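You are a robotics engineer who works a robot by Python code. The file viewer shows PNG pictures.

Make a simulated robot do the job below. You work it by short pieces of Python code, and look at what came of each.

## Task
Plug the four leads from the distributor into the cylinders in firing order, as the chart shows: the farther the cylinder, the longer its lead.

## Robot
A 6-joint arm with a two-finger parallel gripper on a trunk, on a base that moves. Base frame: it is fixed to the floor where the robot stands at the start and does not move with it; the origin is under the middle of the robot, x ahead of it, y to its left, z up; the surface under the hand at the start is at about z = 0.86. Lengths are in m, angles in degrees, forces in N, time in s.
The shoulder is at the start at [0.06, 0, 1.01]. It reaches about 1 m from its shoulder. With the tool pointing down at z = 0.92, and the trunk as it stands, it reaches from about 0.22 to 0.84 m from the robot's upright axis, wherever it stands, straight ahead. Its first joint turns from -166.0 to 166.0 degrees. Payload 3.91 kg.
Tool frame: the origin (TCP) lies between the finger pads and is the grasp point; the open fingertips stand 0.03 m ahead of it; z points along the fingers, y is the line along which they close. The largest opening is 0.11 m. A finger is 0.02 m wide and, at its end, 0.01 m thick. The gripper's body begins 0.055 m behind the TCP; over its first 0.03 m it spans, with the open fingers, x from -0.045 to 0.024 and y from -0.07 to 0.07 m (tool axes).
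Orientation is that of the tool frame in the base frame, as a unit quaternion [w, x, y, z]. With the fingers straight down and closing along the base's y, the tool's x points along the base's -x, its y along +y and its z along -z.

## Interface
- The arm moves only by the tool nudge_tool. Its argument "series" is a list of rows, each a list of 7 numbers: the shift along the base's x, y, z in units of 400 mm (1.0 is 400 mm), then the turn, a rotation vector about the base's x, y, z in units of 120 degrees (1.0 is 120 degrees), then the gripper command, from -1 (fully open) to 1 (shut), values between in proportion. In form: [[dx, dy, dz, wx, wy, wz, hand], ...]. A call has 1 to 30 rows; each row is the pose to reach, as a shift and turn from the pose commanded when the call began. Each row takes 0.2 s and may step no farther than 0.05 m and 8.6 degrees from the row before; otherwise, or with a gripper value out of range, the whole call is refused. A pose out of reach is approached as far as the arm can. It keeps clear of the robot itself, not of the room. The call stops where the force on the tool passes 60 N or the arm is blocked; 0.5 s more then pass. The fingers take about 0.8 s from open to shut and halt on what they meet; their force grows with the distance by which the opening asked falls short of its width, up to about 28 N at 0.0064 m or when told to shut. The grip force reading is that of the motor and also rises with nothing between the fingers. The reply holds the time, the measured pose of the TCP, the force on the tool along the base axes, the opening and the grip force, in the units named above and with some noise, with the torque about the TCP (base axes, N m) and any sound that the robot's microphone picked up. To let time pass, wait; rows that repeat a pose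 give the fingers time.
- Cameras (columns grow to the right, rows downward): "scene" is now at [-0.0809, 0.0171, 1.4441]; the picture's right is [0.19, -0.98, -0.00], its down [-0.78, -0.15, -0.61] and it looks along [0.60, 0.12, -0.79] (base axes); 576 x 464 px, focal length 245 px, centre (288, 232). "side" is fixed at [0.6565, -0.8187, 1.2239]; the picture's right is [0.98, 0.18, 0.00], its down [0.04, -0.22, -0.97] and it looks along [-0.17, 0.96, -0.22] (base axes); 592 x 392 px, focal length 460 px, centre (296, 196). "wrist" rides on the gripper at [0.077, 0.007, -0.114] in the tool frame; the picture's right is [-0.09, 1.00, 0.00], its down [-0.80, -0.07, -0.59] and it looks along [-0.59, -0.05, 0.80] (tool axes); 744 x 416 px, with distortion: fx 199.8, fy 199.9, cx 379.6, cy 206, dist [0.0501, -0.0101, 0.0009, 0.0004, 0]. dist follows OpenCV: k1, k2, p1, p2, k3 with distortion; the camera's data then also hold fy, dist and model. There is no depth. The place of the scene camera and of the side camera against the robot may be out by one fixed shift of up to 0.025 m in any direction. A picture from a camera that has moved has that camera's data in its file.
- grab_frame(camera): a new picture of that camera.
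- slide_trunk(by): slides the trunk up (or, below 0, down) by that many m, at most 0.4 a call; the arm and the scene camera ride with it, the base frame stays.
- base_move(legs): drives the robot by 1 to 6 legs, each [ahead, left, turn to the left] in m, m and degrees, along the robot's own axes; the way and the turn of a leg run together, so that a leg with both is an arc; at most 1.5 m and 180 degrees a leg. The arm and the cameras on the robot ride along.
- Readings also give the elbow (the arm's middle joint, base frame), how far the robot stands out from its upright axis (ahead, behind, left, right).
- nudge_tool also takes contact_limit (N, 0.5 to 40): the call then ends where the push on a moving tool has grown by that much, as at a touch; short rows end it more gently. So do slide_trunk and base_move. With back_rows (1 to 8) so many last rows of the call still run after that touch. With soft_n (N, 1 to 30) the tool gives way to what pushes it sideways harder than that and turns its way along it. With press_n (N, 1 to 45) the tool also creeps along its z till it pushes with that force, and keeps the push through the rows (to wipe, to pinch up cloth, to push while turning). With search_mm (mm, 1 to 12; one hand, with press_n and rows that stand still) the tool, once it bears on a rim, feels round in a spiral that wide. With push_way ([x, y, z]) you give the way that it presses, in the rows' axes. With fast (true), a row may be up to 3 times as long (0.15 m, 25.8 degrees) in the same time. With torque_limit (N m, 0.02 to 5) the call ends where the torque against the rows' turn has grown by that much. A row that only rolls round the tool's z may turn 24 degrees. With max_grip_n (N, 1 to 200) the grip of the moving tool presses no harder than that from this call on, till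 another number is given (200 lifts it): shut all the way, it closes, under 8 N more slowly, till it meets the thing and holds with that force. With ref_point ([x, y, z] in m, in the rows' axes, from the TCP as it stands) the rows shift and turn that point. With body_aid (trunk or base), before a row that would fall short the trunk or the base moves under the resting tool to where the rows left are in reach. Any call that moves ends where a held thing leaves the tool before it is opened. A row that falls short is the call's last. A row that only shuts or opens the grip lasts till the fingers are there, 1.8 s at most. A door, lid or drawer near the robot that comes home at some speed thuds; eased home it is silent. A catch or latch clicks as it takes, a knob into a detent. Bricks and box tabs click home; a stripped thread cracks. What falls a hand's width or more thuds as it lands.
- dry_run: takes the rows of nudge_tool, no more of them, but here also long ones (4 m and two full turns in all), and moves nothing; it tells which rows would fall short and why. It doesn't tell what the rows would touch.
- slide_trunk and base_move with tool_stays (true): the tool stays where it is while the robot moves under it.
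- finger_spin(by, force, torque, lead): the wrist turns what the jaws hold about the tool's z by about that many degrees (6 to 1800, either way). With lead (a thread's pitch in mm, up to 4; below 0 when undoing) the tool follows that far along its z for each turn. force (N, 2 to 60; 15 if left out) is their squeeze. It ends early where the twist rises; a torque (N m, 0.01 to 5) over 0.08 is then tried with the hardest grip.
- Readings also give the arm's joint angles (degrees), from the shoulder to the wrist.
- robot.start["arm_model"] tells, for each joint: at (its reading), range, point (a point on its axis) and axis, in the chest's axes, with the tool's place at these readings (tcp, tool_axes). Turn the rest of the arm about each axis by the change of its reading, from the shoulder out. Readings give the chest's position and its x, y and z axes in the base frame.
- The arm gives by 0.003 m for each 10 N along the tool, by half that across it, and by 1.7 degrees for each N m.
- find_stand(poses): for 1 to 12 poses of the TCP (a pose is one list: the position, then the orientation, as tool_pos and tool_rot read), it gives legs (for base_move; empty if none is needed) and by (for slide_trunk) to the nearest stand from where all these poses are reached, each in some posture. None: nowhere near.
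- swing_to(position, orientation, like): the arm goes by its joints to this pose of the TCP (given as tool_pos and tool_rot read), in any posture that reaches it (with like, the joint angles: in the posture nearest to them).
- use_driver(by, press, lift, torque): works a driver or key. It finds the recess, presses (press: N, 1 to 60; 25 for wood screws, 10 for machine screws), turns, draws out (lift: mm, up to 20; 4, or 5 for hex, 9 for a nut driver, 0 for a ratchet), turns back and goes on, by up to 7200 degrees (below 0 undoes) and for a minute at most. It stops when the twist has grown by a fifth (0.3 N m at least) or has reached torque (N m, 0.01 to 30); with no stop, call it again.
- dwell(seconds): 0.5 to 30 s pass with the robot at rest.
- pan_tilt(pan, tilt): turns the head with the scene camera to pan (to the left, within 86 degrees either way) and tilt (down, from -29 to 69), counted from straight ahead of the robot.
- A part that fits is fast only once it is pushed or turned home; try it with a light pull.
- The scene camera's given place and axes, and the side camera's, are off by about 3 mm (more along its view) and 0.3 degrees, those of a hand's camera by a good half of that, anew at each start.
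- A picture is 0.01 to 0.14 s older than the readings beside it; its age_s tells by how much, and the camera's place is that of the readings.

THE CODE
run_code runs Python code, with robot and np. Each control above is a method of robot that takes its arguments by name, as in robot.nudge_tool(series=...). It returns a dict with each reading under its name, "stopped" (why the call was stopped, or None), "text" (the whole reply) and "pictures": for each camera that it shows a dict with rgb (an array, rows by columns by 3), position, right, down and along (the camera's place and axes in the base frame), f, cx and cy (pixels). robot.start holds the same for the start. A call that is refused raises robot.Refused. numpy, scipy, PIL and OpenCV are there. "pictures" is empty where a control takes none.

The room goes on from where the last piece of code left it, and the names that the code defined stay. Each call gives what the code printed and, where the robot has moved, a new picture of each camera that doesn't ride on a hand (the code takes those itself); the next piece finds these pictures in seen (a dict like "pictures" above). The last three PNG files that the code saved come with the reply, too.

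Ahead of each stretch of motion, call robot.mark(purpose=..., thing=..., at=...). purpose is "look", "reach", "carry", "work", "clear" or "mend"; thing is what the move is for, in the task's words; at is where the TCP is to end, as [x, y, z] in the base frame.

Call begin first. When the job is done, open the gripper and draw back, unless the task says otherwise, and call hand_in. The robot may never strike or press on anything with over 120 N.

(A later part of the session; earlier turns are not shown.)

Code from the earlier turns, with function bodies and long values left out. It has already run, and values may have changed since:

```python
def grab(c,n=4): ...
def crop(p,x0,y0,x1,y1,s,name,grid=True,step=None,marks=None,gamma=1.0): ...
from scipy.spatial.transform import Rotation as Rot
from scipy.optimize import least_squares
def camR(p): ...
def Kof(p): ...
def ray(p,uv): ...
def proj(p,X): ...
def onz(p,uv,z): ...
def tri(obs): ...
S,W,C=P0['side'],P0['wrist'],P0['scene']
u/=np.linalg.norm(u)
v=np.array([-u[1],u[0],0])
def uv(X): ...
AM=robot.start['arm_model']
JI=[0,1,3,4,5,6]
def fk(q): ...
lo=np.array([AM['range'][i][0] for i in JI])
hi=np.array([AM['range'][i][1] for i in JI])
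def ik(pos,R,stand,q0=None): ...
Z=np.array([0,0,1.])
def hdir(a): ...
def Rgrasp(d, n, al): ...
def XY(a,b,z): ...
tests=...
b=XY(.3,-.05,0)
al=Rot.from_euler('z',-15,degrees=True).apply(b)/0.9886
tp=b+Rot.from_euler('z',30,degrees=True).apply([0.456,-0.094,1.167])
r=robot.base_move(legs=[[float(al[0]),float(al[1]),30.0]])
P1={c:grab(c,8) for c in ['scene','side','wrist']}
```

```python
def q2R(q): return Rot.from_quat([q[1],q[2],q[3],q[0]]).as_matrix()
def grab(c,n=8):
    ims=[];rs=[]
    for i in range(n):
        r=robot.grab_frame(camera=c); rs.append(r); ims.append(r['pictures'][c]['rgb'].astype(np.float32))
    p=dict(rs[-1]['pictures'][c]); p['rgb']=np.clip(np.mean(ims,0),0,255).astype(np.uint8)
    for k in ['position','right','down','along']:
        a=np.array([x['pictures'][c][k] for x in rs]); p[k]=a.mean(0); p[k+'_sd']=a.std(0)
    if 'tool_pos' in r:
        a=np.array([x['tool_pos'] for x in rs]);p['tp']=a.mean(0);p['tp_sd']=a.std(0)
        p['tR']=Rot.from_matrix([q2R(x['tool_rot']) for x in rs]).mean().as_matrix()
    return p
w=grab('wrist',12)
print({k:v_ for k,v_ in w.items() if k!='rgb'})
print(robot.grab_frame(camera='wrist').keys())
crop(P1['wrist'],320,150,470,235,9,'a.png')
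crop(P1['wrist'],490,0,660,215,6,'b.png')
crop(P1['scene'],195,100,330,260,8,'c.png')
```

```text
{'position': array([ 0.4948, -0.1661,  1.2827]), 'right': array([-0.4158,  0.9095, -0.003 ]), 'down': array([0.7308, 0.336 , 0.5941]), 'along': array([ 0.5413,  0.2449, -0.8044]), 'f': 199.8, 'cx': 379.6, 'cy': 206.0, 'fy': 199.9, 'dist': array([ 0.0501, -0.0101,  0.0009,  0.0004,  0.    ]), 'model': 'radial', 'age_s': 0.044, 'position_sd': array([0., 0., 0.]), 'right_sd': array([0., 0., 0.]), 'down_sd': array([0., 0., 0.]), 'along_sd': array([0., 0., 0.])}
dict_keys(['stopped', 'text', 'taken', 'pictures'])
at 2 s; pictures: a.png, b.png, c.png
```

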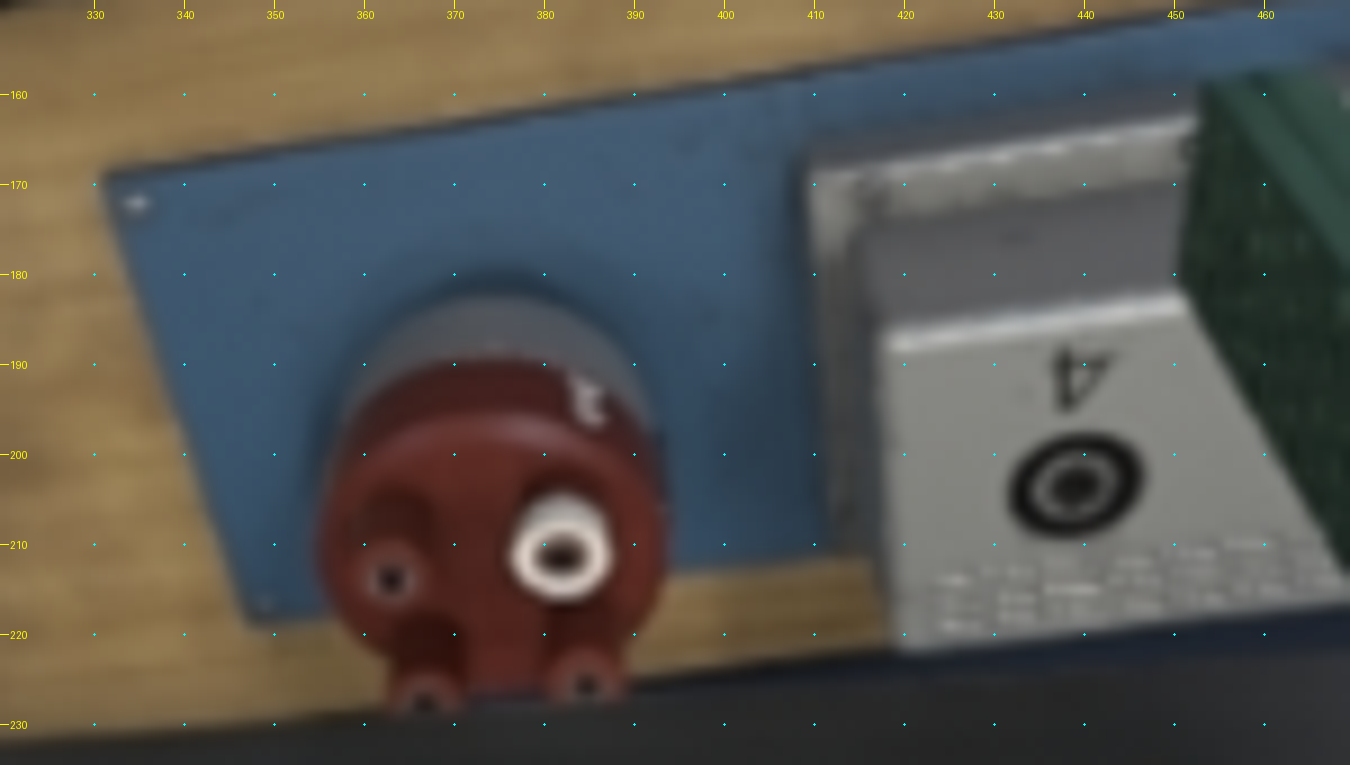

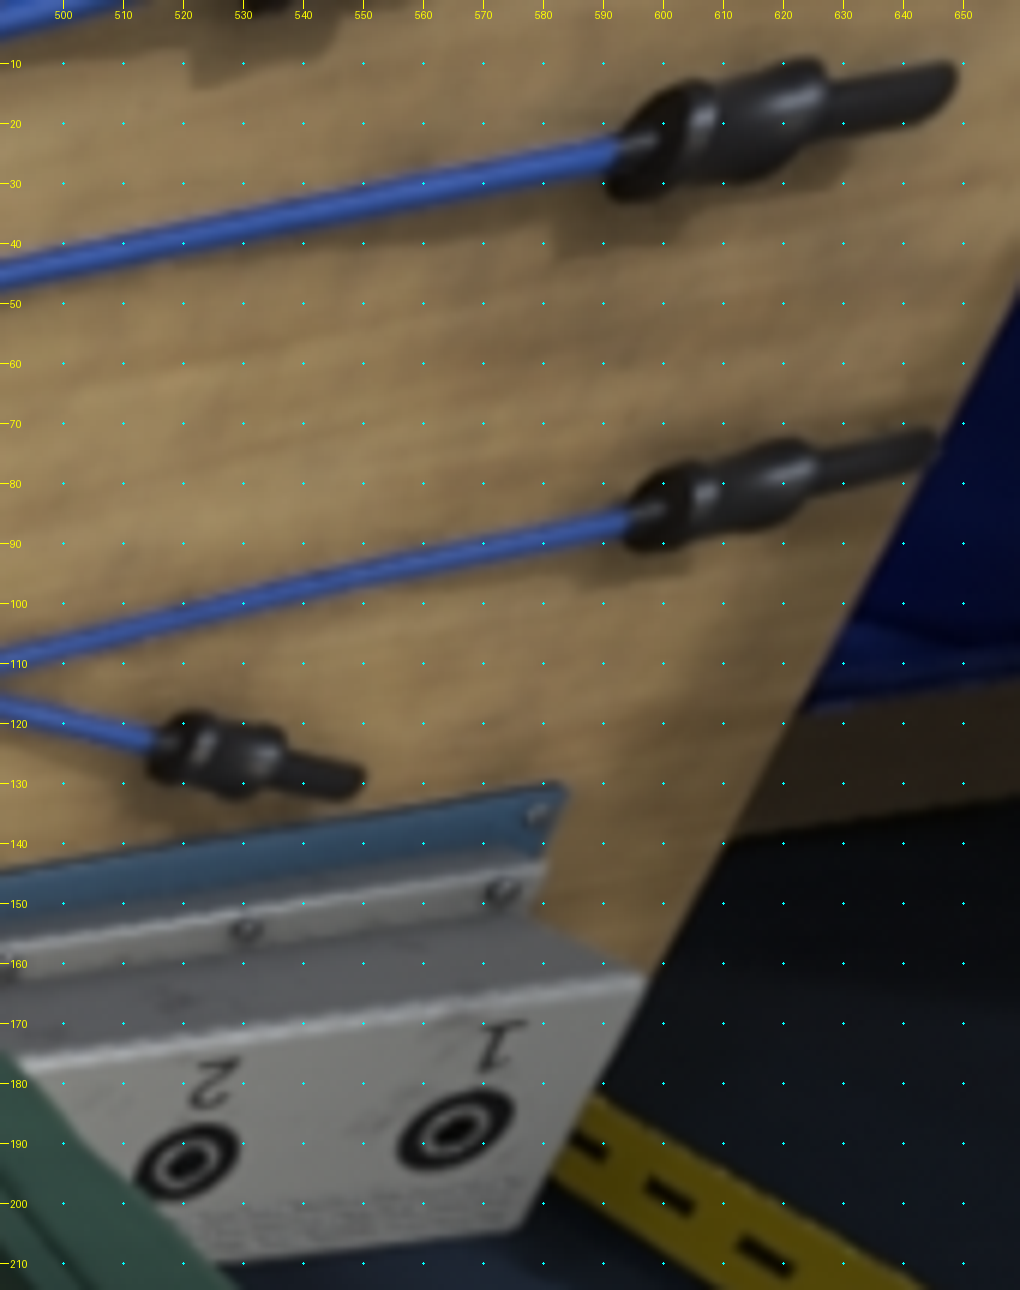

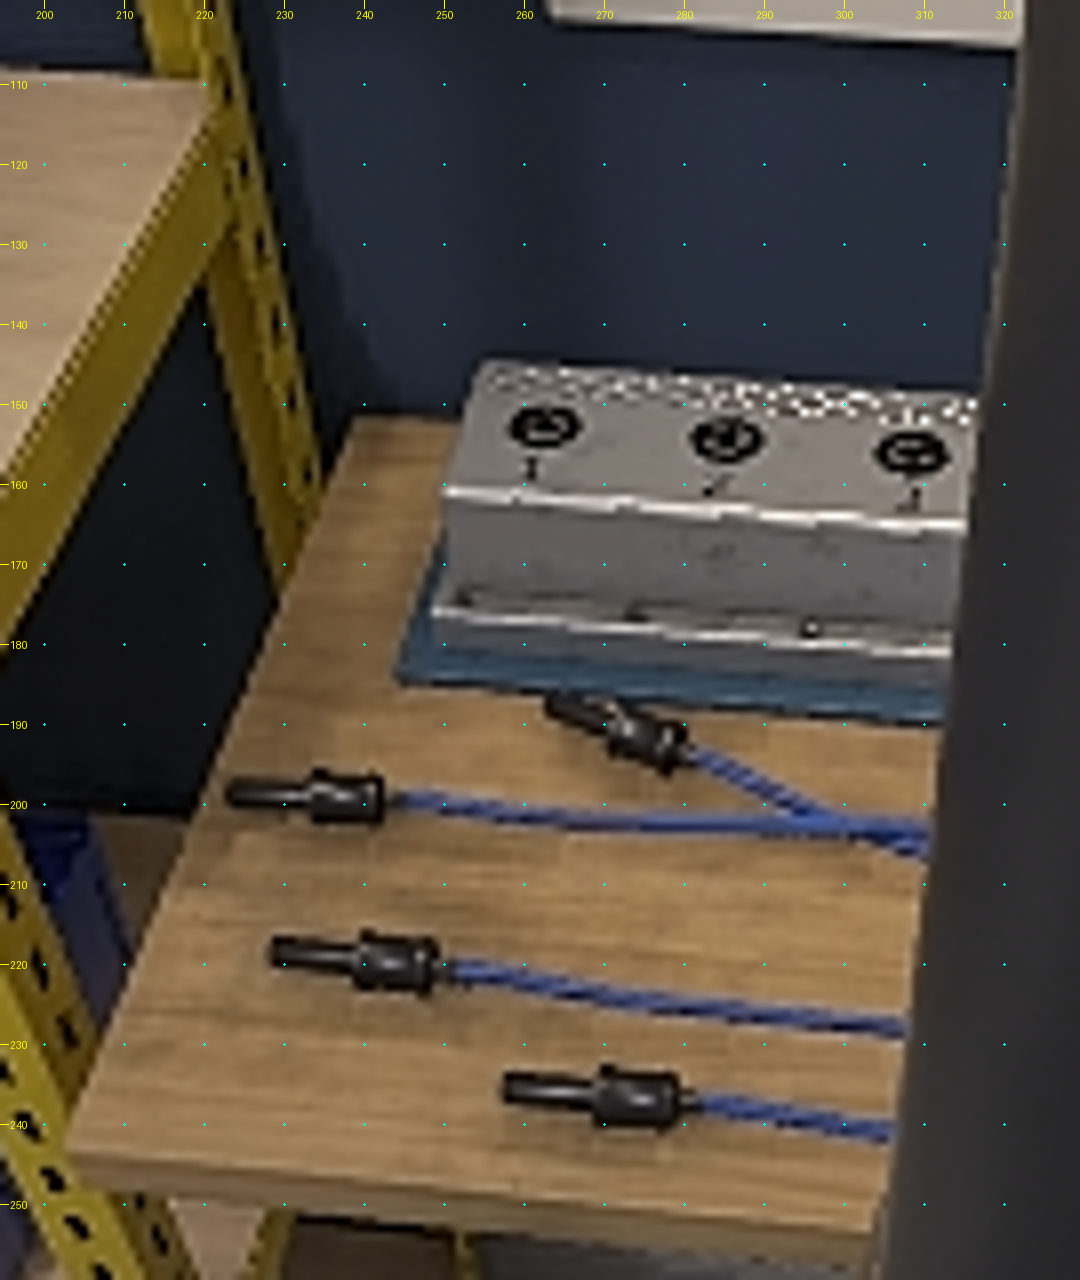

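```python
W1=P1['wrist'];C1=P1['scene']
cams={'S':S,'W0':W,'W1':W1,'C0':C,'C1':C1}
OBS={'c1':{'S':(325.6,211.0),'W0':(585.5,147.3),'W1':(565.3,187.8),'C0':(258.4,166),'C1':(262.5,152.8)},
'c2':{'S':(341.4,219.5),'W0':(533.6,173.8),'W1':(520.6,193.1),'C0':(281,160.4),'C1':(285.2,154.4)},
'c3':{'S':(359.8,229.0),'C0':(302.5,154.9),'C1':(308.4,156.1)},
'c4':{'S':(380.8,240),'W0':(453.7,214.8),'W1':(439.0,203.4)},
't1':{'S':(411.3,246.4),'W1':(381.9,211.2)},'t2':{'S':(426.2,253.6),'W1':(363.1,213.8)},'t3':{'S':(429.8,243.3),'W1':(384.8,225.6)},'t4':{'S':(445.2,250.2),'W1':(366.7,227.8)},
'ps1':{'S':(423.3,338.5),'W0':(360,220.8),'W1':(334.7,172.1)},'ps2':{'S':(491,320.8),'W1':(349,216.6)},
'b1':{'S':(299.7,231.8),'W0':(576,101.3),'W1':(573.2,148.2),'C0':(256.5,191),'C1':(252.3,174.2)},
'b2':{'S':(313,241),'W0':(527.2,130.8),'W1':(530.5,154.4),'C0':(278,185.2),'C1':(274,176.2)},
'b5':{'S':(365.8,277.2),'W0':(421.6,194),'W1':(416.4,170.3)},
'tipD':{'S':(401,359.5),'W0':(335,212.5)},
'btD':{'W1':(644.5,74),'C0':(243.7,226),'C1':(222.7,198.5)},
'btB':{'W1':(646,14.5),'C0':(264.8,242.5),'C1':(228.2,218.4)},
}
def adj(p,dt,dr):
    q=dict(p);q['position']=p['position']+dt;M=camR(p)@Rot.from_rotvec(dr).as_matrix().T
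    q['right'],q['down'],q['along']=M;return q
def bundle(cams,OBS):
    ck=list(cams);pk=list(OBS)
    X0=np.array([tri([(cams[c],np.array(o)) for c,o in OBS[k].items()])[0] for k in pk])
    def unpack(x):
        sh=x[:3];wt=x[3:6];wr=x[6:9];cc={}
        for i,c in enumerate(ck):
            dt=x[9+6*i:12+6*i];dr=x[12+6*i:15+6*i];p=cams[c]
            if c[0]=='W': cc[c]=adj(p,dt+camR(p).T@wt,dr+camR(p).T@wr)
            else: cc[c]=adj(p,dt+sh,dr)
        return cc,x[9+6*len(ck):].reshape(-1,3)
    def f(x):
        cc,X=unpack(x);r=[x[:3]/0.015,x[3:6]/0.0018,x[6:9]/0.003]
        for i,c in enumerate(ck):
            st,sr={'W':(0.001,0.002),'S':(0.003,0.005),'C':(0.005,0.005)}[c[0]]
            r+=[x[9+6*i:12+6*i]/st,x[12+6*i:15+6*i]/sr]
        for j,k in enumerate(pk):
            for c,o in OBS[k].items(): r.append((proj(cc[c],X[j])-o)/(0.3 if k[0] in 'ct' and k!='tipD' else 0.6))
        return np.concatenate(r)
    s=least_squares(f,np.r_[np.zeros(9+6*len(ck)),X0.ravel()],x_scale=0.001)
    cc,X=unpack(s.x);print('cost',s.cost,'shift',s.x[:3],'wrist',s.x[3:6],np.degrees(s.x[6:9]))
    for i,c in enumerate(ck): print(c,cc[c]['position']-cams[c]['position'],np.degrees(s.x[12+6*i:15+6*i]))
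    return cc,dict(zip(pk,X)),s
cc,PT,sol=bundle(cams,OBS)
for k in PT: print(k,PT[k],uv(PT[k]),[ (c,np.round(proj(cc[c],PT[k])-o,1)) for c,o in OBS[k].items()])
print('shelf back corner',uv(tri([(cc['S'],np.array((325,160))),(cc['C1'],np.array((221,110)))])[0]))
print('shelf front',uv(tri([(cc['S'],np.array((206,175))),(cc['C0'],np.array((216,235)))])[0]))
```

```text
cost 5.445884092930469 shift [-0.002   0.0076  0.0001] wrist [0.0004 0.     0.    ] [-0.0646  0.1164  0.0145]
S [-0.0017  0.0073  0.0012] [-0.0755 -0.0574 -0.0364]
W0 [ 0.0003  0.0004 -0.0007] [-0.051   0.0033  0.0208]
W1 [-0.0004  0.0003  0.0007] [0.0993 0.0151 0.0049]
C0 [-0.0036  0.0084 -0.0012] [ 0.0096  0.1271 -0.0559]
C1 [-0.0017  0.0082 -0.0015] [-0.0214  0.0697 -0.0337]
c1 [0.5348 0.2438 0.9452] [0.0927 0.5804 0.9452] [('S', array([-0.1,  0.2])), ('W0', array([-0.1,  0. ])), ('W1', array([0.2, 0.1])), ('C0', array([0. , 0.1])), ('C1', array([-0. , -0.1]))]
c2 [0.5779 0.1786 0.945 ] [0.1708 0.5803 0.945 ] [('S', array([-0.,  0.])), ('W0', array([-0.1, -0.1])), ('W1', array([0.1, 0.2])), ('C0', array([-0.,  0.])), ('C1', array([0. , 0.1]))]
c3 [0.6216 0.1136 0.9449] [0.2491 0.5807 0.9449] [('S', array([-0.,  0.])), ('C0', array([ 0., -0.])), ('C1', array([-0.,  0.]))]
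c4 [0.6646 0.0479 0.9451] [0.3277 0.5801 0.9451] [('S', array([-0., -0.])), ('W0', array([0.1, 0. ])), ('W1', array([-0.1, -0.1]))]
t1 [ 0.7137 -0.0601  0.9721] [0.4448 0.5614 0.9721] [('S', array([ 0., -0.])), ('W1', array([ 0., -0.]))]
t2 [ 0.735  -0.0915  0.9722] [0.4828 0.5617 0.9722] [('S', array([ 0.1, -0.1])), ('W1', array([ 0. , -0.1]))]
t3 [ 0.7456 -0.0385  0.9723] [0.4445 0.5998 0.9723] [('S', array([ 0., -0.])), ('W1', array([ 0., -0.]))]
t4 [ 0.7667 -0.0706  0.9726] [0.4829 0.5996 0.9726] [('S', array([ 0., -0.])), ('W1', array([ 0. , -0.1]))]
ps1 [ 0.7298 -0.1718  0.868 ] [0.5468 0.5129 0.868 ] [('S', array([-0.2,  0.1])), ('W0', array([0.4, 0.1])), ('W1', array([-0.3,  0.1]))]
ps2 [ 0.8405 -0.0974  0.8683] [0.5461 0.6464 0.8683] [('S', array([-0.,  0.])), ('W1', array([-0.,  0.]))]
b1 [0.4736 0.2388 0.8925] [0.063  0.5267 0.8925] [('S', array([ 0.1, -0.2])), ('W0', array([0. , 0.1])), ('W1', array([0.1, 0.1])), ('C0', array([0. , 0.3])), ('C1', array([0.1, 0.3]))]
b2 [0.5154 0.176  0.8922] [0.1384 0.5267 0.8922] [('S', array([ 0.2, -0.1])), ('W0', array([ 0.1, -0.2])), ('W1', array([-0.1,  0.1])), ('C0', array([0.2, 0.1])), ('C1', array([-0. ,  0.1]))]
b5 [ 0.6395 -0.0127  0.8919] [0.3643 0.5257 0.8919] [('S', array([-0.2,  0. ])), ('W0', array([ 0.1, -0.3])), ('W1', array([-0.3,  0.4]))]
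tipD [ 0.6953 -0.2342  0.8685] [0.5797 0.4497 0.8685] [('S', array([-0.1,  0.1])), ('W0', array([0.1, 0.2]))]
btD [0.3416 0.2449 0.8729] [-0.015   0.4201  0.8729] [('W1', array([-0.1, -0.2])), ('C0', array([-0.3, -0.1])), ('C1', array([ 0.2, -0.1]))]
btB [0.2967 0.1681 0.871 ] [0.0241 0.3401 0.871 ] [('W1', array([-0.1, -0.1])), ('C0', array([-0.1, -0.1])), ('C1', array([-0.1, -0.2]))]
shelf back corner [-0.0511  0.6509  1.0457]
shelf front [-0.0907  0.3255  1.009 ]
at 2 s; pictures: none, as the robot has not moved
```

```python
from scipy.interpolate import CubicSpline, PchipInterpolator
from scipy.spatial.transform import RotationSpline, Slerp
CORR={'S':(cc['S']['position']-S['position'],Rot.from_matrix(camR(cc['S']).T@camR(S)).as_rotvec())}
def fixS(p): return adj(p,*CORR['S'])
def fixC(p): return adj(p,np.array([-0.002,0.008,-0.001]),np.zeros(3))
ST={'p':np.array(r['tool_pos'],float),'R':q2R(r['tool_rot']),'g':0.11,'q':np.array(r['joint angles']),'r':r}
def stand():
    r=ST['r'];c=r['chest position'];return (c[0],c[1],r['robot x, y, heading'][2],c[2])
def hval(g): return float(np.clip(1-g/0.055,-1,1))
def path(wps,step=0.035,rstep=7.0,ease=True,n=None):
    """wps: list of (pos,R,gap); smooth path from the commanded pose through them"""
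    W_=[(ST['p'],ST['R'],ST['g'])]+list(wps)
    Pp=np.array([w[0] for w in W_]);Rr=Rot.from_matrix([w[1] for w in W_]);G=np.array([w[2] for w in W_])
    seg=[max(np.linalg.norm(Pp[i+1]-Pp[i])/step,np.degrees((Rr[i+1]*Rr[i].inv()).magnitude())/rstep,1e-3) for i in range(len(W_)-1)]
    t=np.r_[0,np.cumsum(seg)]
    ps=PchipInterpolator(t,Pp@np.array([u,v,Z]).T)
    Q=Rr.as_quat()
    for i in range(1,len(Q)):
        if Q[i]@Q[i-1]<0:Q[i]*=-1
    qs=PchipInterpolator(t,Q)
    tt=np.linspace(0,t[-1],600);pp=ps(tt);rr=Rot.from_quat(qs(tt))
    ds=np.maximum(np.linalg.norm(np.diff(pp,axis=0),axis=1)/step,np.degrees((rr[1:]*rr[:-1].inv()).magnitude())/rstep)+1e-9
    s=np.r_[0,np.cumsum(ds)];L=s[-1]
    if n is None: n=max(int(np.ceil(L+(2 if ease else 0))),1)
    w=np.ones(n)
    if ease and n>=4: w[0]=w[-1]=0.35;w[1]=w[-2]=0.75
    ti=np.interp(np.cumsum(w)/w.sum()*L,s,tt)
    return [(ps(x)@np.array([u,v,Z]),Rot.from_quat(qs(x)).as_matrix(),float(np.interp(x,t,G))) for x in ti]
def rows(poses):
    return [[*map(float,(p-ST['p'])/0.4),*map(float,np.degrees(Rot.from_matrix(R@ST['R'].T).as_rotvec())/120),hval(g)] for p,R,g in poses]
LOG=[]
def go(poses,quiet=False,resync=False,**kw):
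    for i in range(0,len(poses),30):
        ch=poses[i:i+30];r=robot.nudge_tool(series=rows(ch),**kw)
        ST['r']=r;ST['q']=np.array(r['joint angles']);ST['g']=ch[-1][2]
        mp=np.array(r['tool_pos']);mR=q2R(r['tool_rot'])
        err=mp-ch[-1][0];er=np.degrees(Rot.from_matrix(mR@ch[-1][1].T).as_rotvec())
        if r['stopped'] or resync: ST['p']=mp;ST['R']=mR if np.linalg.norm(er)>1.5 else ch[-1][1]
        else: ST['p']=np.array(ch[-1][0]);ST['R']=ch[-1][1]
        LOG.append((ch[-1],r))
        if not quiet: print(r['text'].split('elbow')[0].replace('\n',' | '),'|',r['text'].split('head pan')[-1].replace('\n',' | '))
        print('stopped:',r['stopped'],'err mm',np.round(err*1000,1),'deg',np.round(er,2))
        if r['stopped']: break
    return r
def boxpts(x0,x1,y0,y1,z0,z1,n=(3,7,3)):
    return np.array([[a,b,c] for a in np.linspace(x0,x1,n[0]) for b in np.linspace(y0,y1,n[1]) for c in np.linspace(z0,z1,n[2])])
def toolpts(g):
    h=g/2
    return {'finger':np.r_[boxpts(-.01,.01,h,h+.01,.005,.03,(3,2,3)),boxpts(-.01,.01,-h-.01,-h,.005,.03,(3,2,3)),boxpts(-.011,.011,h,h+.016,-.055,.005,(2,2,5)),boxpts(-.011,.011,-h-.016,-h,-.055,.005,(2,2,5))],
     'body':np.r_[boxpts(-.024,.024,-.07,.07,-.072,-.055,(3,15,2)),boxpts(-.024,.024,-.078,.078,-.105,-.072,(3,15,3)),boxpts(-.045,-.024,-.035,.035,-.1,-.055,(2,7,3)),boxpts(-.038,.038,-.038,.038,-.16,-.105)],
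     'cam':boxpts(.065,.105,-.015,.03,-.145,-.105,(3,3,3))}
BOX={'table':((-.02,.25,.8),(1.17,.7,.861)),'plate':((.035,.503,.8),(.555,.656,.867)),'flange':((.05,.518,.8),(.375,.645,.892)),'block':((.052,.532,.8),(.367,.63,.945)),
'shelf':((-1,.27,.99),(-.045,.69,1.05)),'post':((-.1,.265,0),(-.045,.325,2)),'post2':((-.1,.64,0),(-.045,.7,2)),'wall':((-2,.695,0),(2,1,2)),'fuse':((.665,.33,.8),(.9,.52,.9))}
def sd(Pw):
    Q=Pw@np.array([u,v,Z]).T;o={}
    for k,(a,b) in BOX.items():
        d=np.maximum(np.array(a)-Q,Q-np.array(b));o[k]=(np.linalg.norm(np.maximum(d,0),axis=1)+np.minimum(d.max(1),0))
    def cyl(cu,cv,r,zt):
        d=np.c_[np.hypot(Q[:,0]-cu,Q[:,1]-cv)-r,Q[:,2]-zt];return np.linalg.norm(np.maximum(d,0),axis=1)+np.minimum(d.max(1),0)
    o['dist']=cyl(.4638,.5806,.044,.951)
    for k in ['t1','t2','t3','t4']:
        a=uv(PT[k]);o[k]=cyl(a[0],a[1],.0105 if k not in FILLED else .0105,.972 if k not in FILLED else 1.01)
    for k in ['c1','c2','c3','c4']:
        if k in FILLED: a=uv(PT[k]);o[k]=cyl(a[0],a[1],.012,.99)
    return o
FILLED=set()
def check(poses,verbose=False):
    q=ST['q'];st=stand();best={};Rb=Rot.from_euler('z',st[2],degrees=True).as_matrix();qs=[]
    for i,(p,R,g) in enumerate(poses):
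        q,e=ik(p,R,st,q);qs.append(q[JI])
        if e>1e-3: print('row',i,'IK err',e)
        pts=np.array(fk(q)[2])@Rb.T+[st[0],st[1],st[3]]
        parts={k:(P_@R.T+p,0) for k,P_ in toolpts(g).items()}
        parts['wrist']=(pts[5][None],0.075);parts['fore']=(np.linspace(pts[3],pts[5],6),0.07);parts['upper']=(np.linspace(pts[1],pts[3],6),0.07)
        for k,(P_,rad) in parts.items():
            for o,d in sd(P_).items():
                d=d.min()-rad
                if d<best.get((k,o),(9,))[0]:best[(k,o)]=(d,i)
        if verbose: print(i,uv(p),np.round(q[JI]),round(g,3))
    qs=np.array(qs);print(len(poses),'rows; q end',np.round(qs[-1]),'min|J5|',np.abs(qs[:,4]).min().round(),'max step',np.abs(np.diff(np.r_[ST['q'][JI][None],qs],axis=0)).max(0).round())
    print([(k,round(d*1000),i) for k,(d,i) in sorted(best.items(),key=lambda x:x[1][0]) if d<0.04])
def graspose(c,d,n,al,depth):
    """c: point on plug axis that lies over the fingertip's leading corner; depth: how far that corner passes the axis"""
    R=Rgrasp(d,n,al);corner=c-depth*n
    return corner-R@np.array([-0.01,0,0.03]),R
rearD=tri([(cc['W1'],np.array((594,86.3))),(cc['C1'],np.array((244,199.3))),(cc['W0'],np.array((561,38))),(cc['S'],np.array((258.5,243.5)))]);print(rearD,uv(rearD[0]))
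dD=PT['btD']-rearD[0];dD[2]=0;print(np.linalg.norm(dD));dD/=np.linalg.norm(dD);print(np.degrees(np.arctan2(dD[1],dD[0])))
cD=PT['btD']-0.052*dD;cD[2]=0.872
pg,Rg=graspose(cD,dD,Z,45,0.009)
pre=pg+0.035*Z-0.02*dD
ps_=path([(pre,Rg,0.045)],step=0.04)
check(ps_,True);check([(pg,Rg,0.04)])
print(robot.dry_run(series=rows(ps_))['text'])
```

```text
(array([0.3845, 0.1893, 0.8727]), [array([ 1.1, -0.5]), array([ 0.2, -0.1]), array([-0. , -0.5]), array([0.5, 0.3])]) [0.055  0.425  0.8727]
0.07021822152908844
127.65572083974106
0 [0.4155 0.3984 1.1613] [ 3. 13. 81.  1. 87. -1.] 0.108
1 [0.3953 0.4    1.1475] [ 1. 14. 82.  3. 87.  4.] 0.105
2 [0.3693 0.4021 1.1298] [-1. 15. 83.  5. 87. 12.] 0.1
3 [0.3441 0.4041 1.1126] [-3. 17. 84.  8. 86. 19.] 0.095
4 [0.3195 0.4061 1.0959] [-5. 18. 85. 12. 85. 25.] 0.091
5 [0.2955 0.408  1.0794] [-6. 20. 85. 15. 84. 32.] 0.086
6 [0.2717 0.41   1.0632] [-8. 21. 86. 19. 82. 37.] 0.082
7 [0.248  0.4119 1.0471] [-9. 23. 87. 23. 80. 43.] 0.077
8 [0.2244 0.4138 1.031 ] [-11.  25.  88.  27.  77.  47.] 0.073
9 [0.2006 0.4157 1.0148] [-12.  26.  89.  31.  74.  52.] 0.069
10 [0.1765 0.4177 0.9983] [-13.  28.  89.  35.  71.  56.] 0.064
11 [0.152  0.4196 0.9816] [-15.  30.  90.  40.  68.  59.] 0.06
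12 [0.1268 0.4217 0.9644] [-16.  32.  91.  45.  64.  62.] 0.055
13 [0.1007 0.4238 0.9466] [-18.  35.  92.  50.  60.  64.] 0.05
14 [0.0805 0.4254 0.9329] [-20.  37.  92.  55.  57.  65.] 0.047
15 [0.0709 0.4262 0.9263] [-20.  38.  92.  57.  56.  66.] 0.045
16 rows; q end [-20.  38.  92.  57.  56.  66.] min|J5| 56.0 max step [2. 2. 1. 5. 4. 7.]
[(('body', 'block'), 28, 15), (('finger', 'table'), 37, 15)]
1 rows; q end [-22.  42.  92.  60.  52.  62.] min|J5| 52.0 max step [27. 30. 11. 60. 35. 67.]
[(('finger', 'table'), 2, 0), (('body', 'block'), 23, 0), (('body', 'flange'), 29, 0), (('body', 'table'), 37, 0)]
every row is in reach
at 2 s; pictures: scene, side
```

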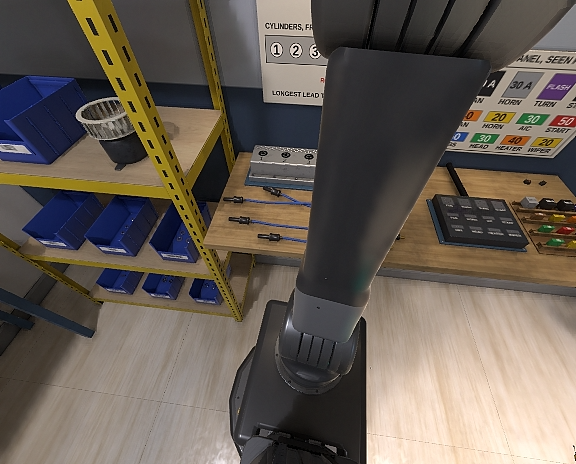

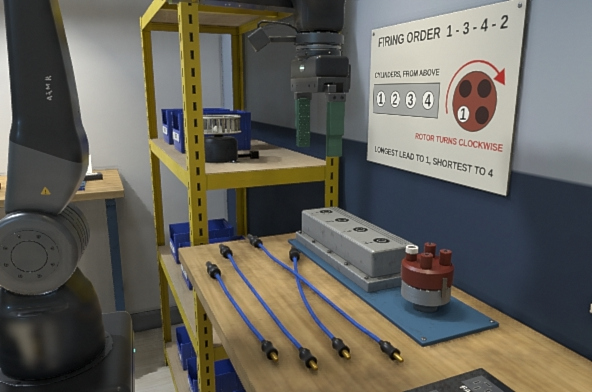

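```python
def mark(purpose,thing,at): robot.mark(purpose=purpose,thing=thing,at=[round(float(x),4) for x in at])
mark('reach','longest lead, cylinder end',pg)
go(ps_)
W2=grab('wrist');S2=fixS(grab('side'))
crop(W2,0,0,744,416,2,'a.png',step=50)
crop(W2,320,110,450,250,9,'b.png',gamma=0.55,marks=list(proj(W2,[PT['btD'],cD,rearD[0]])))
print(W2['position'],ST['R'].T@(W2['position']-ST['p']))
```

```text
time: 7.0 | tool_pos: [0.3936, 0.1784, 0.9288] | tool_rot: [-0.344, 0.409, 0.828, 0.17] | contact_force: [-0.1, 0.4, 0.6] | ft_torque: [-0.01, 0.01, 0.01] | finger_gap: 0.045 | gripper_force: 0.1 | joint angles: [-20.4, 37.2, 0.0, 92.1, 57.1, 55.5, 66.1] |  | , tilt: [11.1, 52.4]
stopped: None err mm [-0.7  1.7  2.5] deg [ 0.1   0.07 -0.23]
[0.4131 0.1603 1.0626] [ 0.0791  0.0049 -0.1137]
at 7 s; pictures: scene, side, a.png, b.png
```

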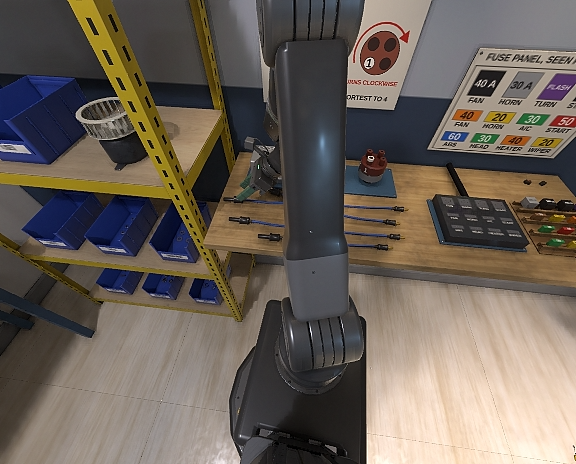

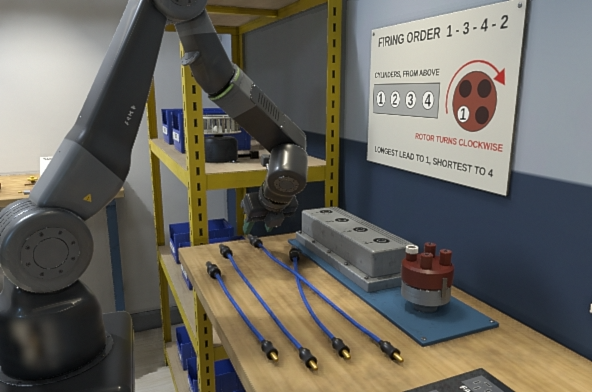

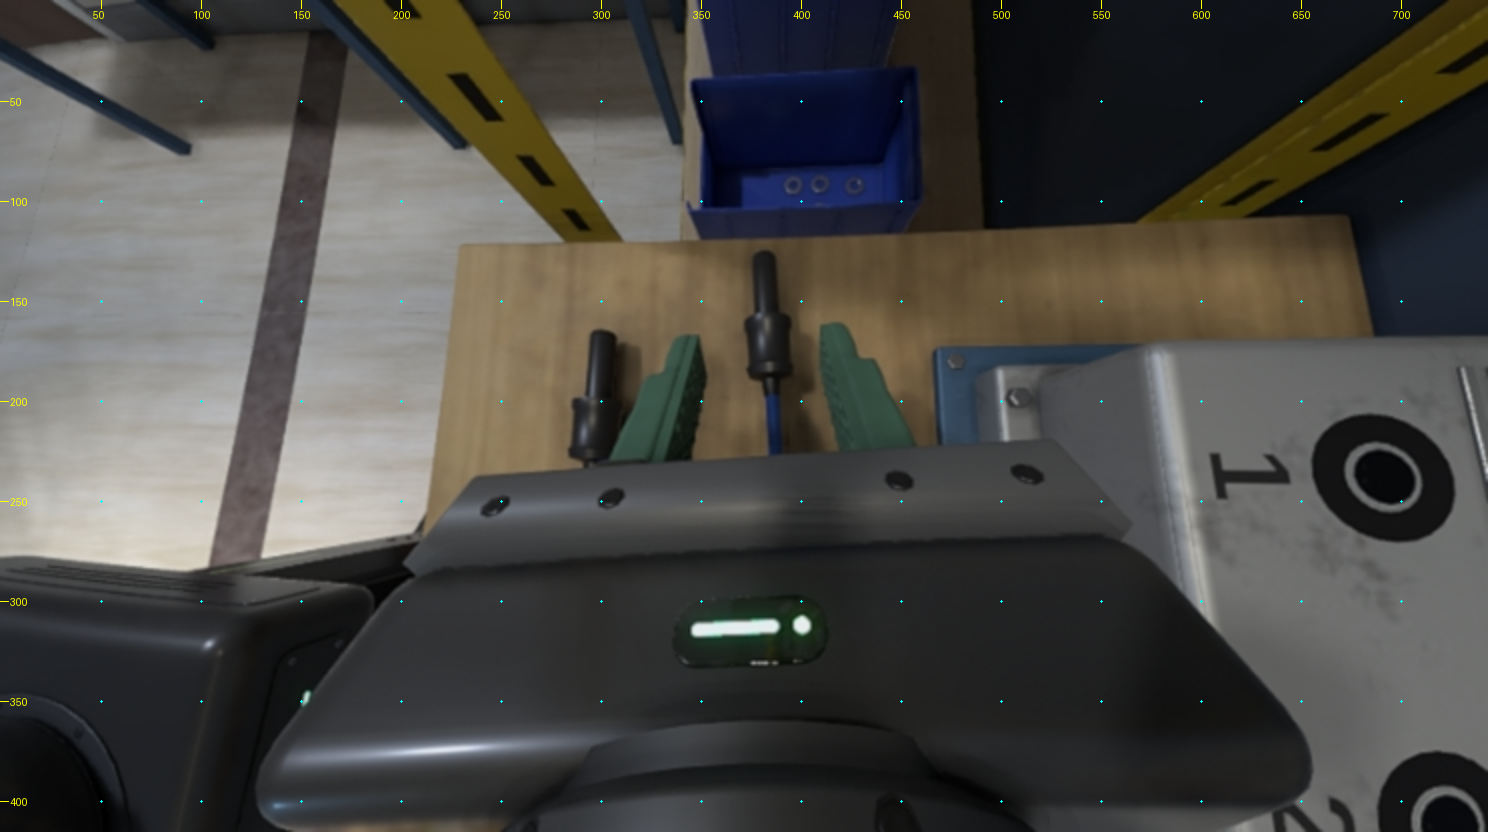

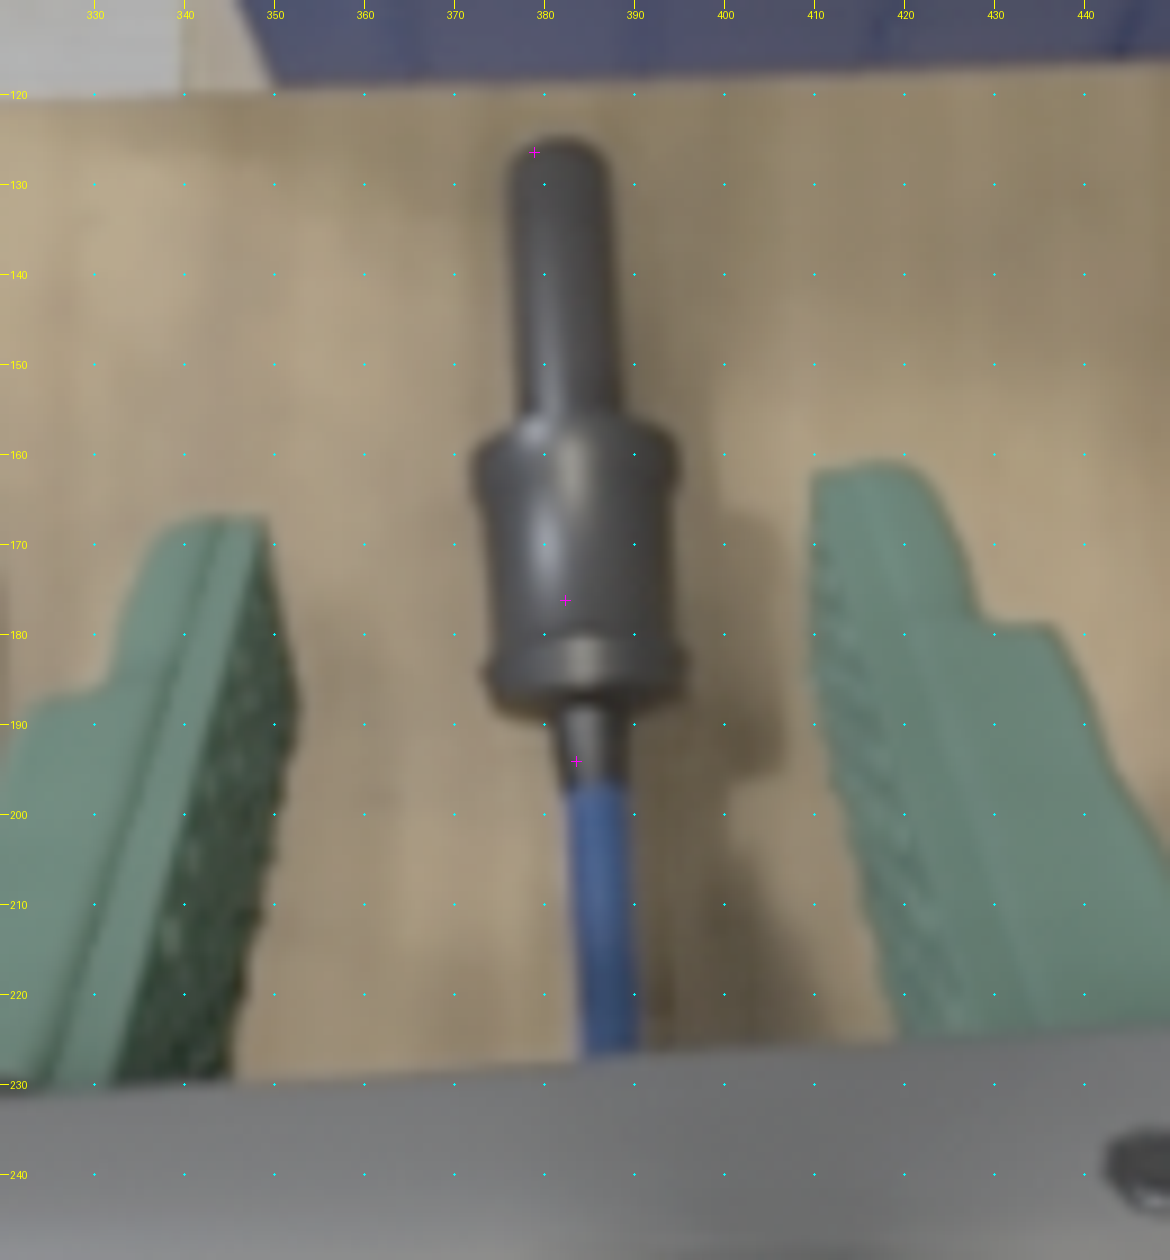

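```python
def camtool(p,tp,tR): return tR.T@(p['position']-tp), camR(p)@tR
for p,rr in [(W,robot.start),(W1,r),(W2,ST['r'])]:
    a,M=camtool(p,np.array(rr['tool_pos']),q2R(rr['tool_rot']));print(a,M.ravel())
Ms=[camtool(p,np.array(rr['tool_pos']),q2R(rr['tool_rot']))[1] for p,rr in [(W,robot.start),(W1,r),(W2,ST['r'])]]
MT=Rot.from_matrix(Ms).mean().as_matrix();print(MT)
TC=dict(W2);TC['position']=np.array([0.077,0.007,-0.114]);TC['right'],TC['down'],TC['along']=MT
for g in [0.045,0.11]:
    print(g,proj(TC,[[.01,-g/2,.03],[-.01,-g/2,.03],[.01,g/2,.03],[-.01,g/2,.03]]))
crop(W1,280,145,480,240,7,'a.png',gamma=0.6)
crop(W2,440,150,744,416,4,'b.png')
for q in [(381.4,124.8),(383.2,158.5),(371.8,162),(395.3,161),(374,175),(394.3,174),(373,185),(396,184),(384.8,188),(385.7,196.8),(376.3,140),(388,140)]:
    X=onz(W2,q,0.872);print(q,X,uv(X))
```

```text
[ 0.0784  0.0054 -0.1177] [-0.0912  0.9958  0.0019 -0.8015 -0.0723 -0.5935 -0.5909 -0.0557  0.8048]
[ 0.078   0.0076 -0.1148] [-0.0868  0.9962  0.003  -0.8015 -0.068  -0.5941 -0.5917 -0.0539  0.8044]
[ 0.0763  0.0045 -0.113 ] [-0.0856  0.9963 -0.0008 -0.8007 -0.0692 -0.595  -0.5929 -0.0503  0.8037]
[[-0.0879  0.9961  0.0014]
 [-0.8013 -0.0699 -0.5942]
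 [-0.5918 -0.0533  0.8043]]
0.045 [[349.8827 167.9543]
 [354.0855 189.6546]
 [407.4913 163.2701]
 [407.5783 185.6317]]
0.11 [[309.0667 171.0983]
 [316.1609 192.4456]
 [450.6285 159.5762]
 [447.5267 182.5628]]
(381.4, 124.8) [0.3424 0.2481 0.872 ] [-0.0173  0.4225  0.872 ]
(383.2, 158.5) [0.3639 0.2194 0.872 ] [0.0186 0.4245 0.872 ]
(371.8, 162) [0.3563 0.2102 0.872 ] [0.022  0.4131 0.872 ]
(395.3, 161) [0.3755 0.2237 0.872 ] [0.0214 0.4365 0.872 ]
(374, 175) [0.3657 0.2003 0.872 ] [0.0354 0.4155 0.872 ]
(394.3, 174) [0.382 0.212 0.872] [0.0347 0.4355 0.872 ]
(373, 185) [0.3706 0.1913 0.872 ] [0.0456 0.4146 0.872 ]
(396, 184) [0.3889 0.2045 0.872 ] [0.0448 0.4371 0.872 ]
(384.8, 188) [0.382  0.1952 0.872 ] [0.0487 0.4262 0.872 ]
(385.7, 196.8) [0.3876 0.1884 0.872 ] [0.0575 0.4271 0.872 ]
(376.3, 140) [0.3472 0.2318 0.872 ] [-0.0011  0.4174  0.872 ]
(388, 140) [0.3572 0.2381 0.872 ] [-0.0008  0.4293  0.872 ]
at 7 s; pictures: a.png, b.png
```

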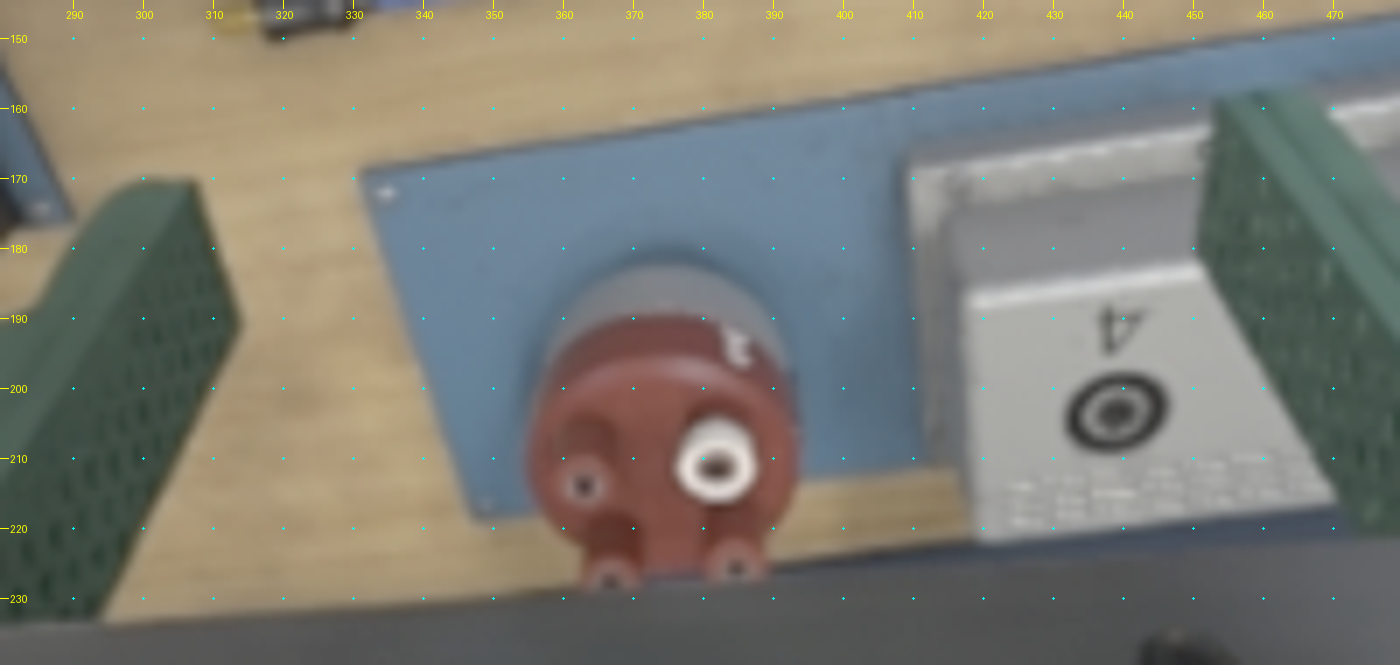

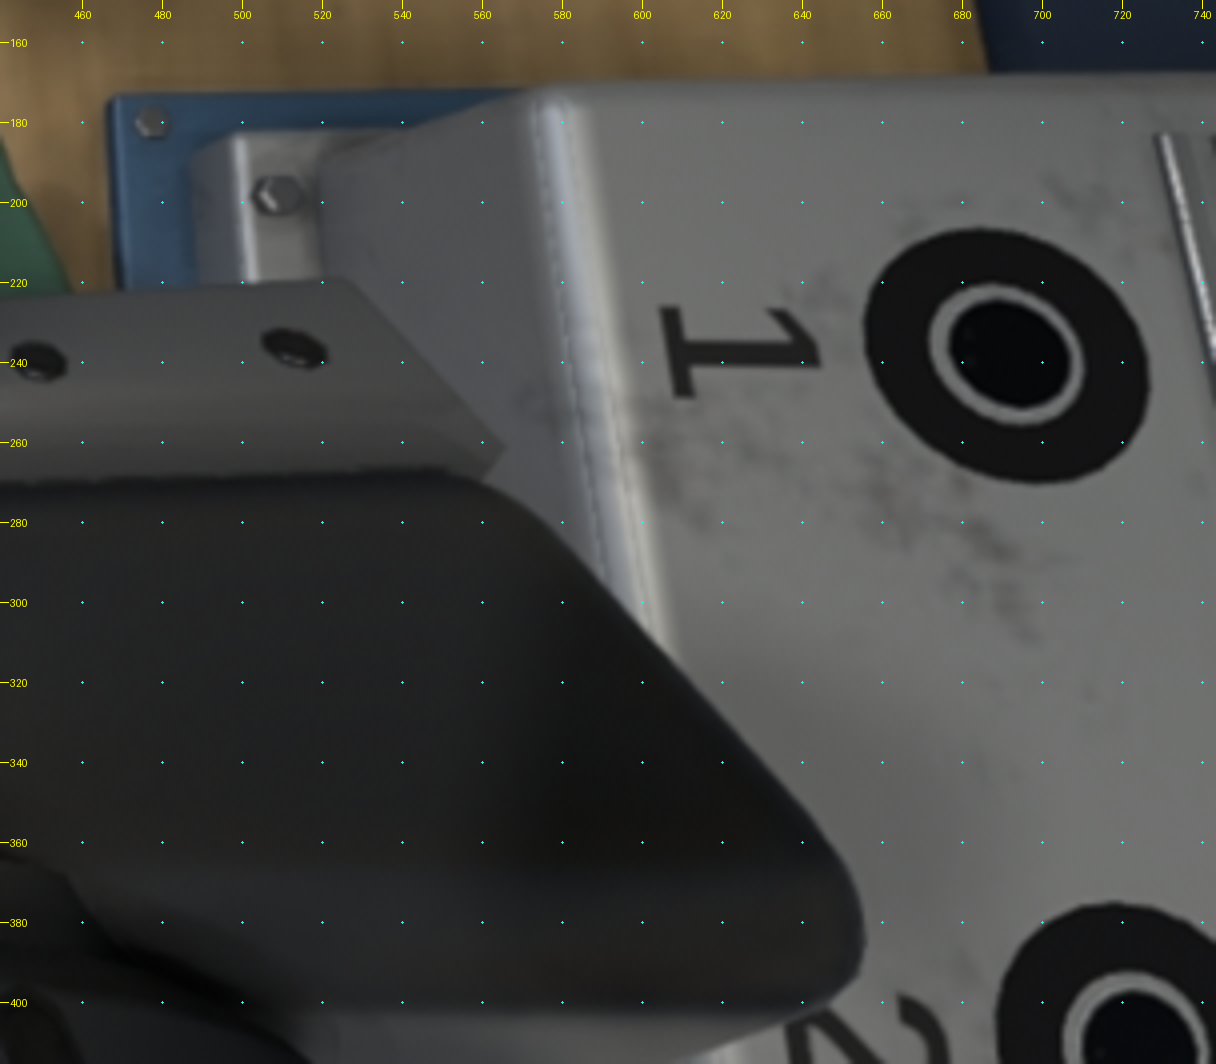

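```python
CT=np.array([0.077,0.007,-0.114])
def wcam(p,pos=None,R=None):
    pos=ST['p'] if pos is None else pos;R=ST['R'] if R is None else R
    q=dict(p);q['position']=pos+R@CT;q['right'],q['down'],q['along']=MT@R.T;return q
def camerr(p): return p['position']-(ST['p']+ST['R']@CT)
print('cam err',camerr(W2)*1000)
q=ST['q'];st=stand();a,Rk,_=fk(q);Rb=Rot.from_euler('z',st[2],degrees=True).as_matrix();print('fk err',(Rb@a+[st[0],st[1],st[3]]-ST['p'])*1000)
W2c=wcam(W2)
cams['W2']=W2c
OBS['c1']['W2']=(691.0,238.0);OBS['b1']['W2']=(509.3,198.2);OBS['btD']['W2']=(381.4,125.3);OBS['btB']['W2']=(301.5,165.3)
OBS['ps0']={'W0':(578.5,82.3),'W1':(578.8,135.3),'W2':(477.5,180.2)}
cc,PT,sol=bundle(cams,OBS)
for k in ['c1','c2','c3','c4','t1','btD','btB','b1','ps0']: print(k,PT[k],uv(PT[k]),[ (c,np.round(proj(cc[c],PT[k])-o,1)) for c,o in OBS[k].items()])
print('table corner from W2',uv(onz(cc['W2'],(229.5,122.5),0.861)),uv(onz(cc['W2'],(674,107),0.861)))
print('table corner tri',tri([(cc['W2'],np.array((229.5,122.5))),(cc['C0'],np.array((257.3,277.7))),(cc['C1'],np.array((202.5,243.3))),(cc['S'],np.array((179,247.3)))]))
print('table corner tri',tri([(cc['W2'],np.array((674,107))),(cc['W0'],np.array((633.5,139))),(cc['C1'],np.array((238.7,151.5)))]))
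for q in [(381.4,124.8),(383.2,158.5),(384.8,188),(385.7,196.8)]:
    print(q,uv(onz(W2c,q,0.872)),uv(onz(cc['W2'],q,0.872)))
print('ring',[uv(onz(cc['W2'],q,0.945)) for q in [(655.5,234),(726.5,243),(676.7,236),(707,240),(672,235.5),(710.5,240.5)]])
```

```text
cam err [-2.6782  0.0485  1.2583]
fk err [-0.6223  0.5069  3.8826]
cost 7.710556111760433 shift [-0.0007  0.006  -0.0004] wrist [-0.0011 -0.0001  0.001 ] [-0.1434  0.0371  0.0501]
S [-0.0003  0.0057  0.0006] [-0.1079 -0.0889 -0.0854]
W0 [ 0.0012 -0.0008 -0.0016] [-0.0262 -0.0331 -0.0051]
W1 [ 0.0008 -0.0011 -0.0002] [ 0.0816  0.0149 -0.0155]
C0 [-0.0024  0.0071 -0.0015] [ 0.0296  0.143  -0.0777]
C1 [-0.0001  0.0066 -0.0021] [-0.023   0.0766 -0.0453]
W2 [-0.0016 -0.0005 -0.0008] [-0.0123  0.0072  0.031 ]
c1 [0.5372 0.2427 0.9438] [0.0949 0.5818 0.9438] [('S', array([-0.1,  0.2])), ('W0', array([-0.2,  0. ])), ('W1', array([0.2, 0.1])), ('C0', array([0.1, 0.1])), ('C1', array([ 0. , -0.1])), ('W2', array([ 0., -0.]))]
c2 [0.5803 0.1775 0.9436] [0.1731 0.5816 0.9436] [('S', array([-0.,  0.])), ('W0', array([-0.1, -0.1])), ('W1', array([0.1, 0.2])), ('C0', array([-0., -0.])), ('C1', array([0. , 0.1]))]
c3 [0.6239 0.1124 0.9436] [0.2515 0.5819 0.9436] [('S', array([-0.,  0.])), ('C0', array([ 0., -0.])), ('C1', array([-0.1,  0. ]))]
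c4 [0.6669 0.0463 0.944 ] [0.3303 0.5812 0.944 ] [('S', array([-0., -0.])), ('W0', array([ 0.1, -0. ])), ('W1', array([-0.2, -0.1]))]
t1 [ 0.7159 -0.0617  0.9711] [0.4474 0.5623 0.9711] [('S', array([ 0., -0.])), ('W1', array([ 0., -0.]))]
btD [0.3439 0.2452 0.8706] [-0.0141  0.4221  0.8706] [('W1', array([0.1, 0.1])), ('C0', array([-0.6, -0.1])), ('C1', array([ 0. , -0.2])), ('W2', array([-0.1,  0.2]))]
btB [0.299  0.1668 0.8694] [0.0264 0.3414 0.8694] [('W1', array([-0.2, -0.3])), ('C0', array([-0. , -0.2])), ('C1', array([-0. , -0.2])), ('W2', array([ 0.1, -0.1]))]
b1 [0.4761 0.2382 0.8907] [0.0649 0.5284 0.8907] [('S', array([ 0.2, -0.1])), ('W0', array([0.1, 0.1])), ('W1', array([0.1, 0.1])), ('C0', array([-0. ,  0.3])), ('C1', array([0.1, 0.3])), ('W2', array([-0. ,  0.1]))]
ps0 [0.4527 0.25   0.8645] [0.0421 0.5155 0.8645] [('W0', array([0.2, 0.4])), ('W1', array([-0.1,  0. ])), ('W2', array([-0.2, -0.1]))]
table corner from W2 [-0.0258  0.2544  0.861 ] [-0.0268  0.6951  0.861 ]
table corner tri (array([0.1939, 0.1621, 0.8572]), [array([0.2, 0.3]), array([-0.3, -0.5]), array([ 0.1, -0.7]), array([-1.3,  0.8])])
table corner tri (array([0.5723, 0.4214, 0.8503]), [array([ 0.6, -1. ]), array([0.2, 0.1]), array([0.2, 0.2])])
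(381.4, 124.8) [-0.0147  0.4238  0.872 ] [-0.014   0.4223  0.872 ]
(383.2, 158.5) [0.0209 0.4259 0.872 ] [0.0213 0.4244 0.872 ]
(384.8, 188) [0.0508 0.4277 0.872 ] [0.051  0.4262 0.872 ]
(385.7, 196.8) [0.0595 0.4286 0.872 ] [0.0597 0.4271 0.872 ]
ring [array([0.0932, 0.5649, 0.945 ]), array([0.0972, 0.5956, 0.945 ]), array([0.0941, 0.5741, 0.945 ]), array([0.0958, 0.5871, 0.945 ]), array([0.0938, 0.5721, 0.945 ]), array([0.096 , 0.5886, 0.945 ])]
at 7 s; pictures: none, as the robot has not moved
```

```python
dD=hdir(127.3);cD=XY(0.0395,0.4271,0.871)
pg,Rg=graspose(cD,dD,Z,45,0.009)
ps_=path([(pg,Rg,0.038)],step=0.016)
check(ps_)
mark('reach','longest lead, cylinder end',pg)
go(ps_+[(pg,Rg,0.038),(pg,Rg,0.0)])
W3=wcam(g3:=grab('wrist'));print('cam err',camerr(g3)*1000)
crop(W3,320,100,450,240,9,'b.png',gamma=0.55)
```

```text
5 rows; q end [-22.  42.  92.  60.  52.  62.] min|J5| 52.0 max step [1. 1. 0. 1. 1. 1.]
[(('finger', 'table'), 1, 4), (('body', 'block'), 20, 4), (('body', 'flange'), 26, 4), (('body', 'table'), 36, 4)]
time: 9.0 | tool_pos: [0.3858, 0.1921, 0.8912] | tool_rot: [-0.344, 0.411, 0.827, 0.169] | contact_force: [-0.9, -0.7, -0.8] | mean force: [0.01, 0.06, -0.05] | ft_torque: [-0.02, 0.01, 0.02] | finger_gap: 0.0211 | gripper_force: 27.6 | joint angles: [-21.9, 42.0, 0.0, 91.7, 60.3, 52.1, 62.8] |  | , tilt: [11.1, 52.4]
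stopped: None err mm [-0.4  0.   0.9] deg [-0.05  0.2  -0.08]
cam err [-0.5543 -0.9184  0.7583]
at 9 s; pictures: scene, side, b.png
```

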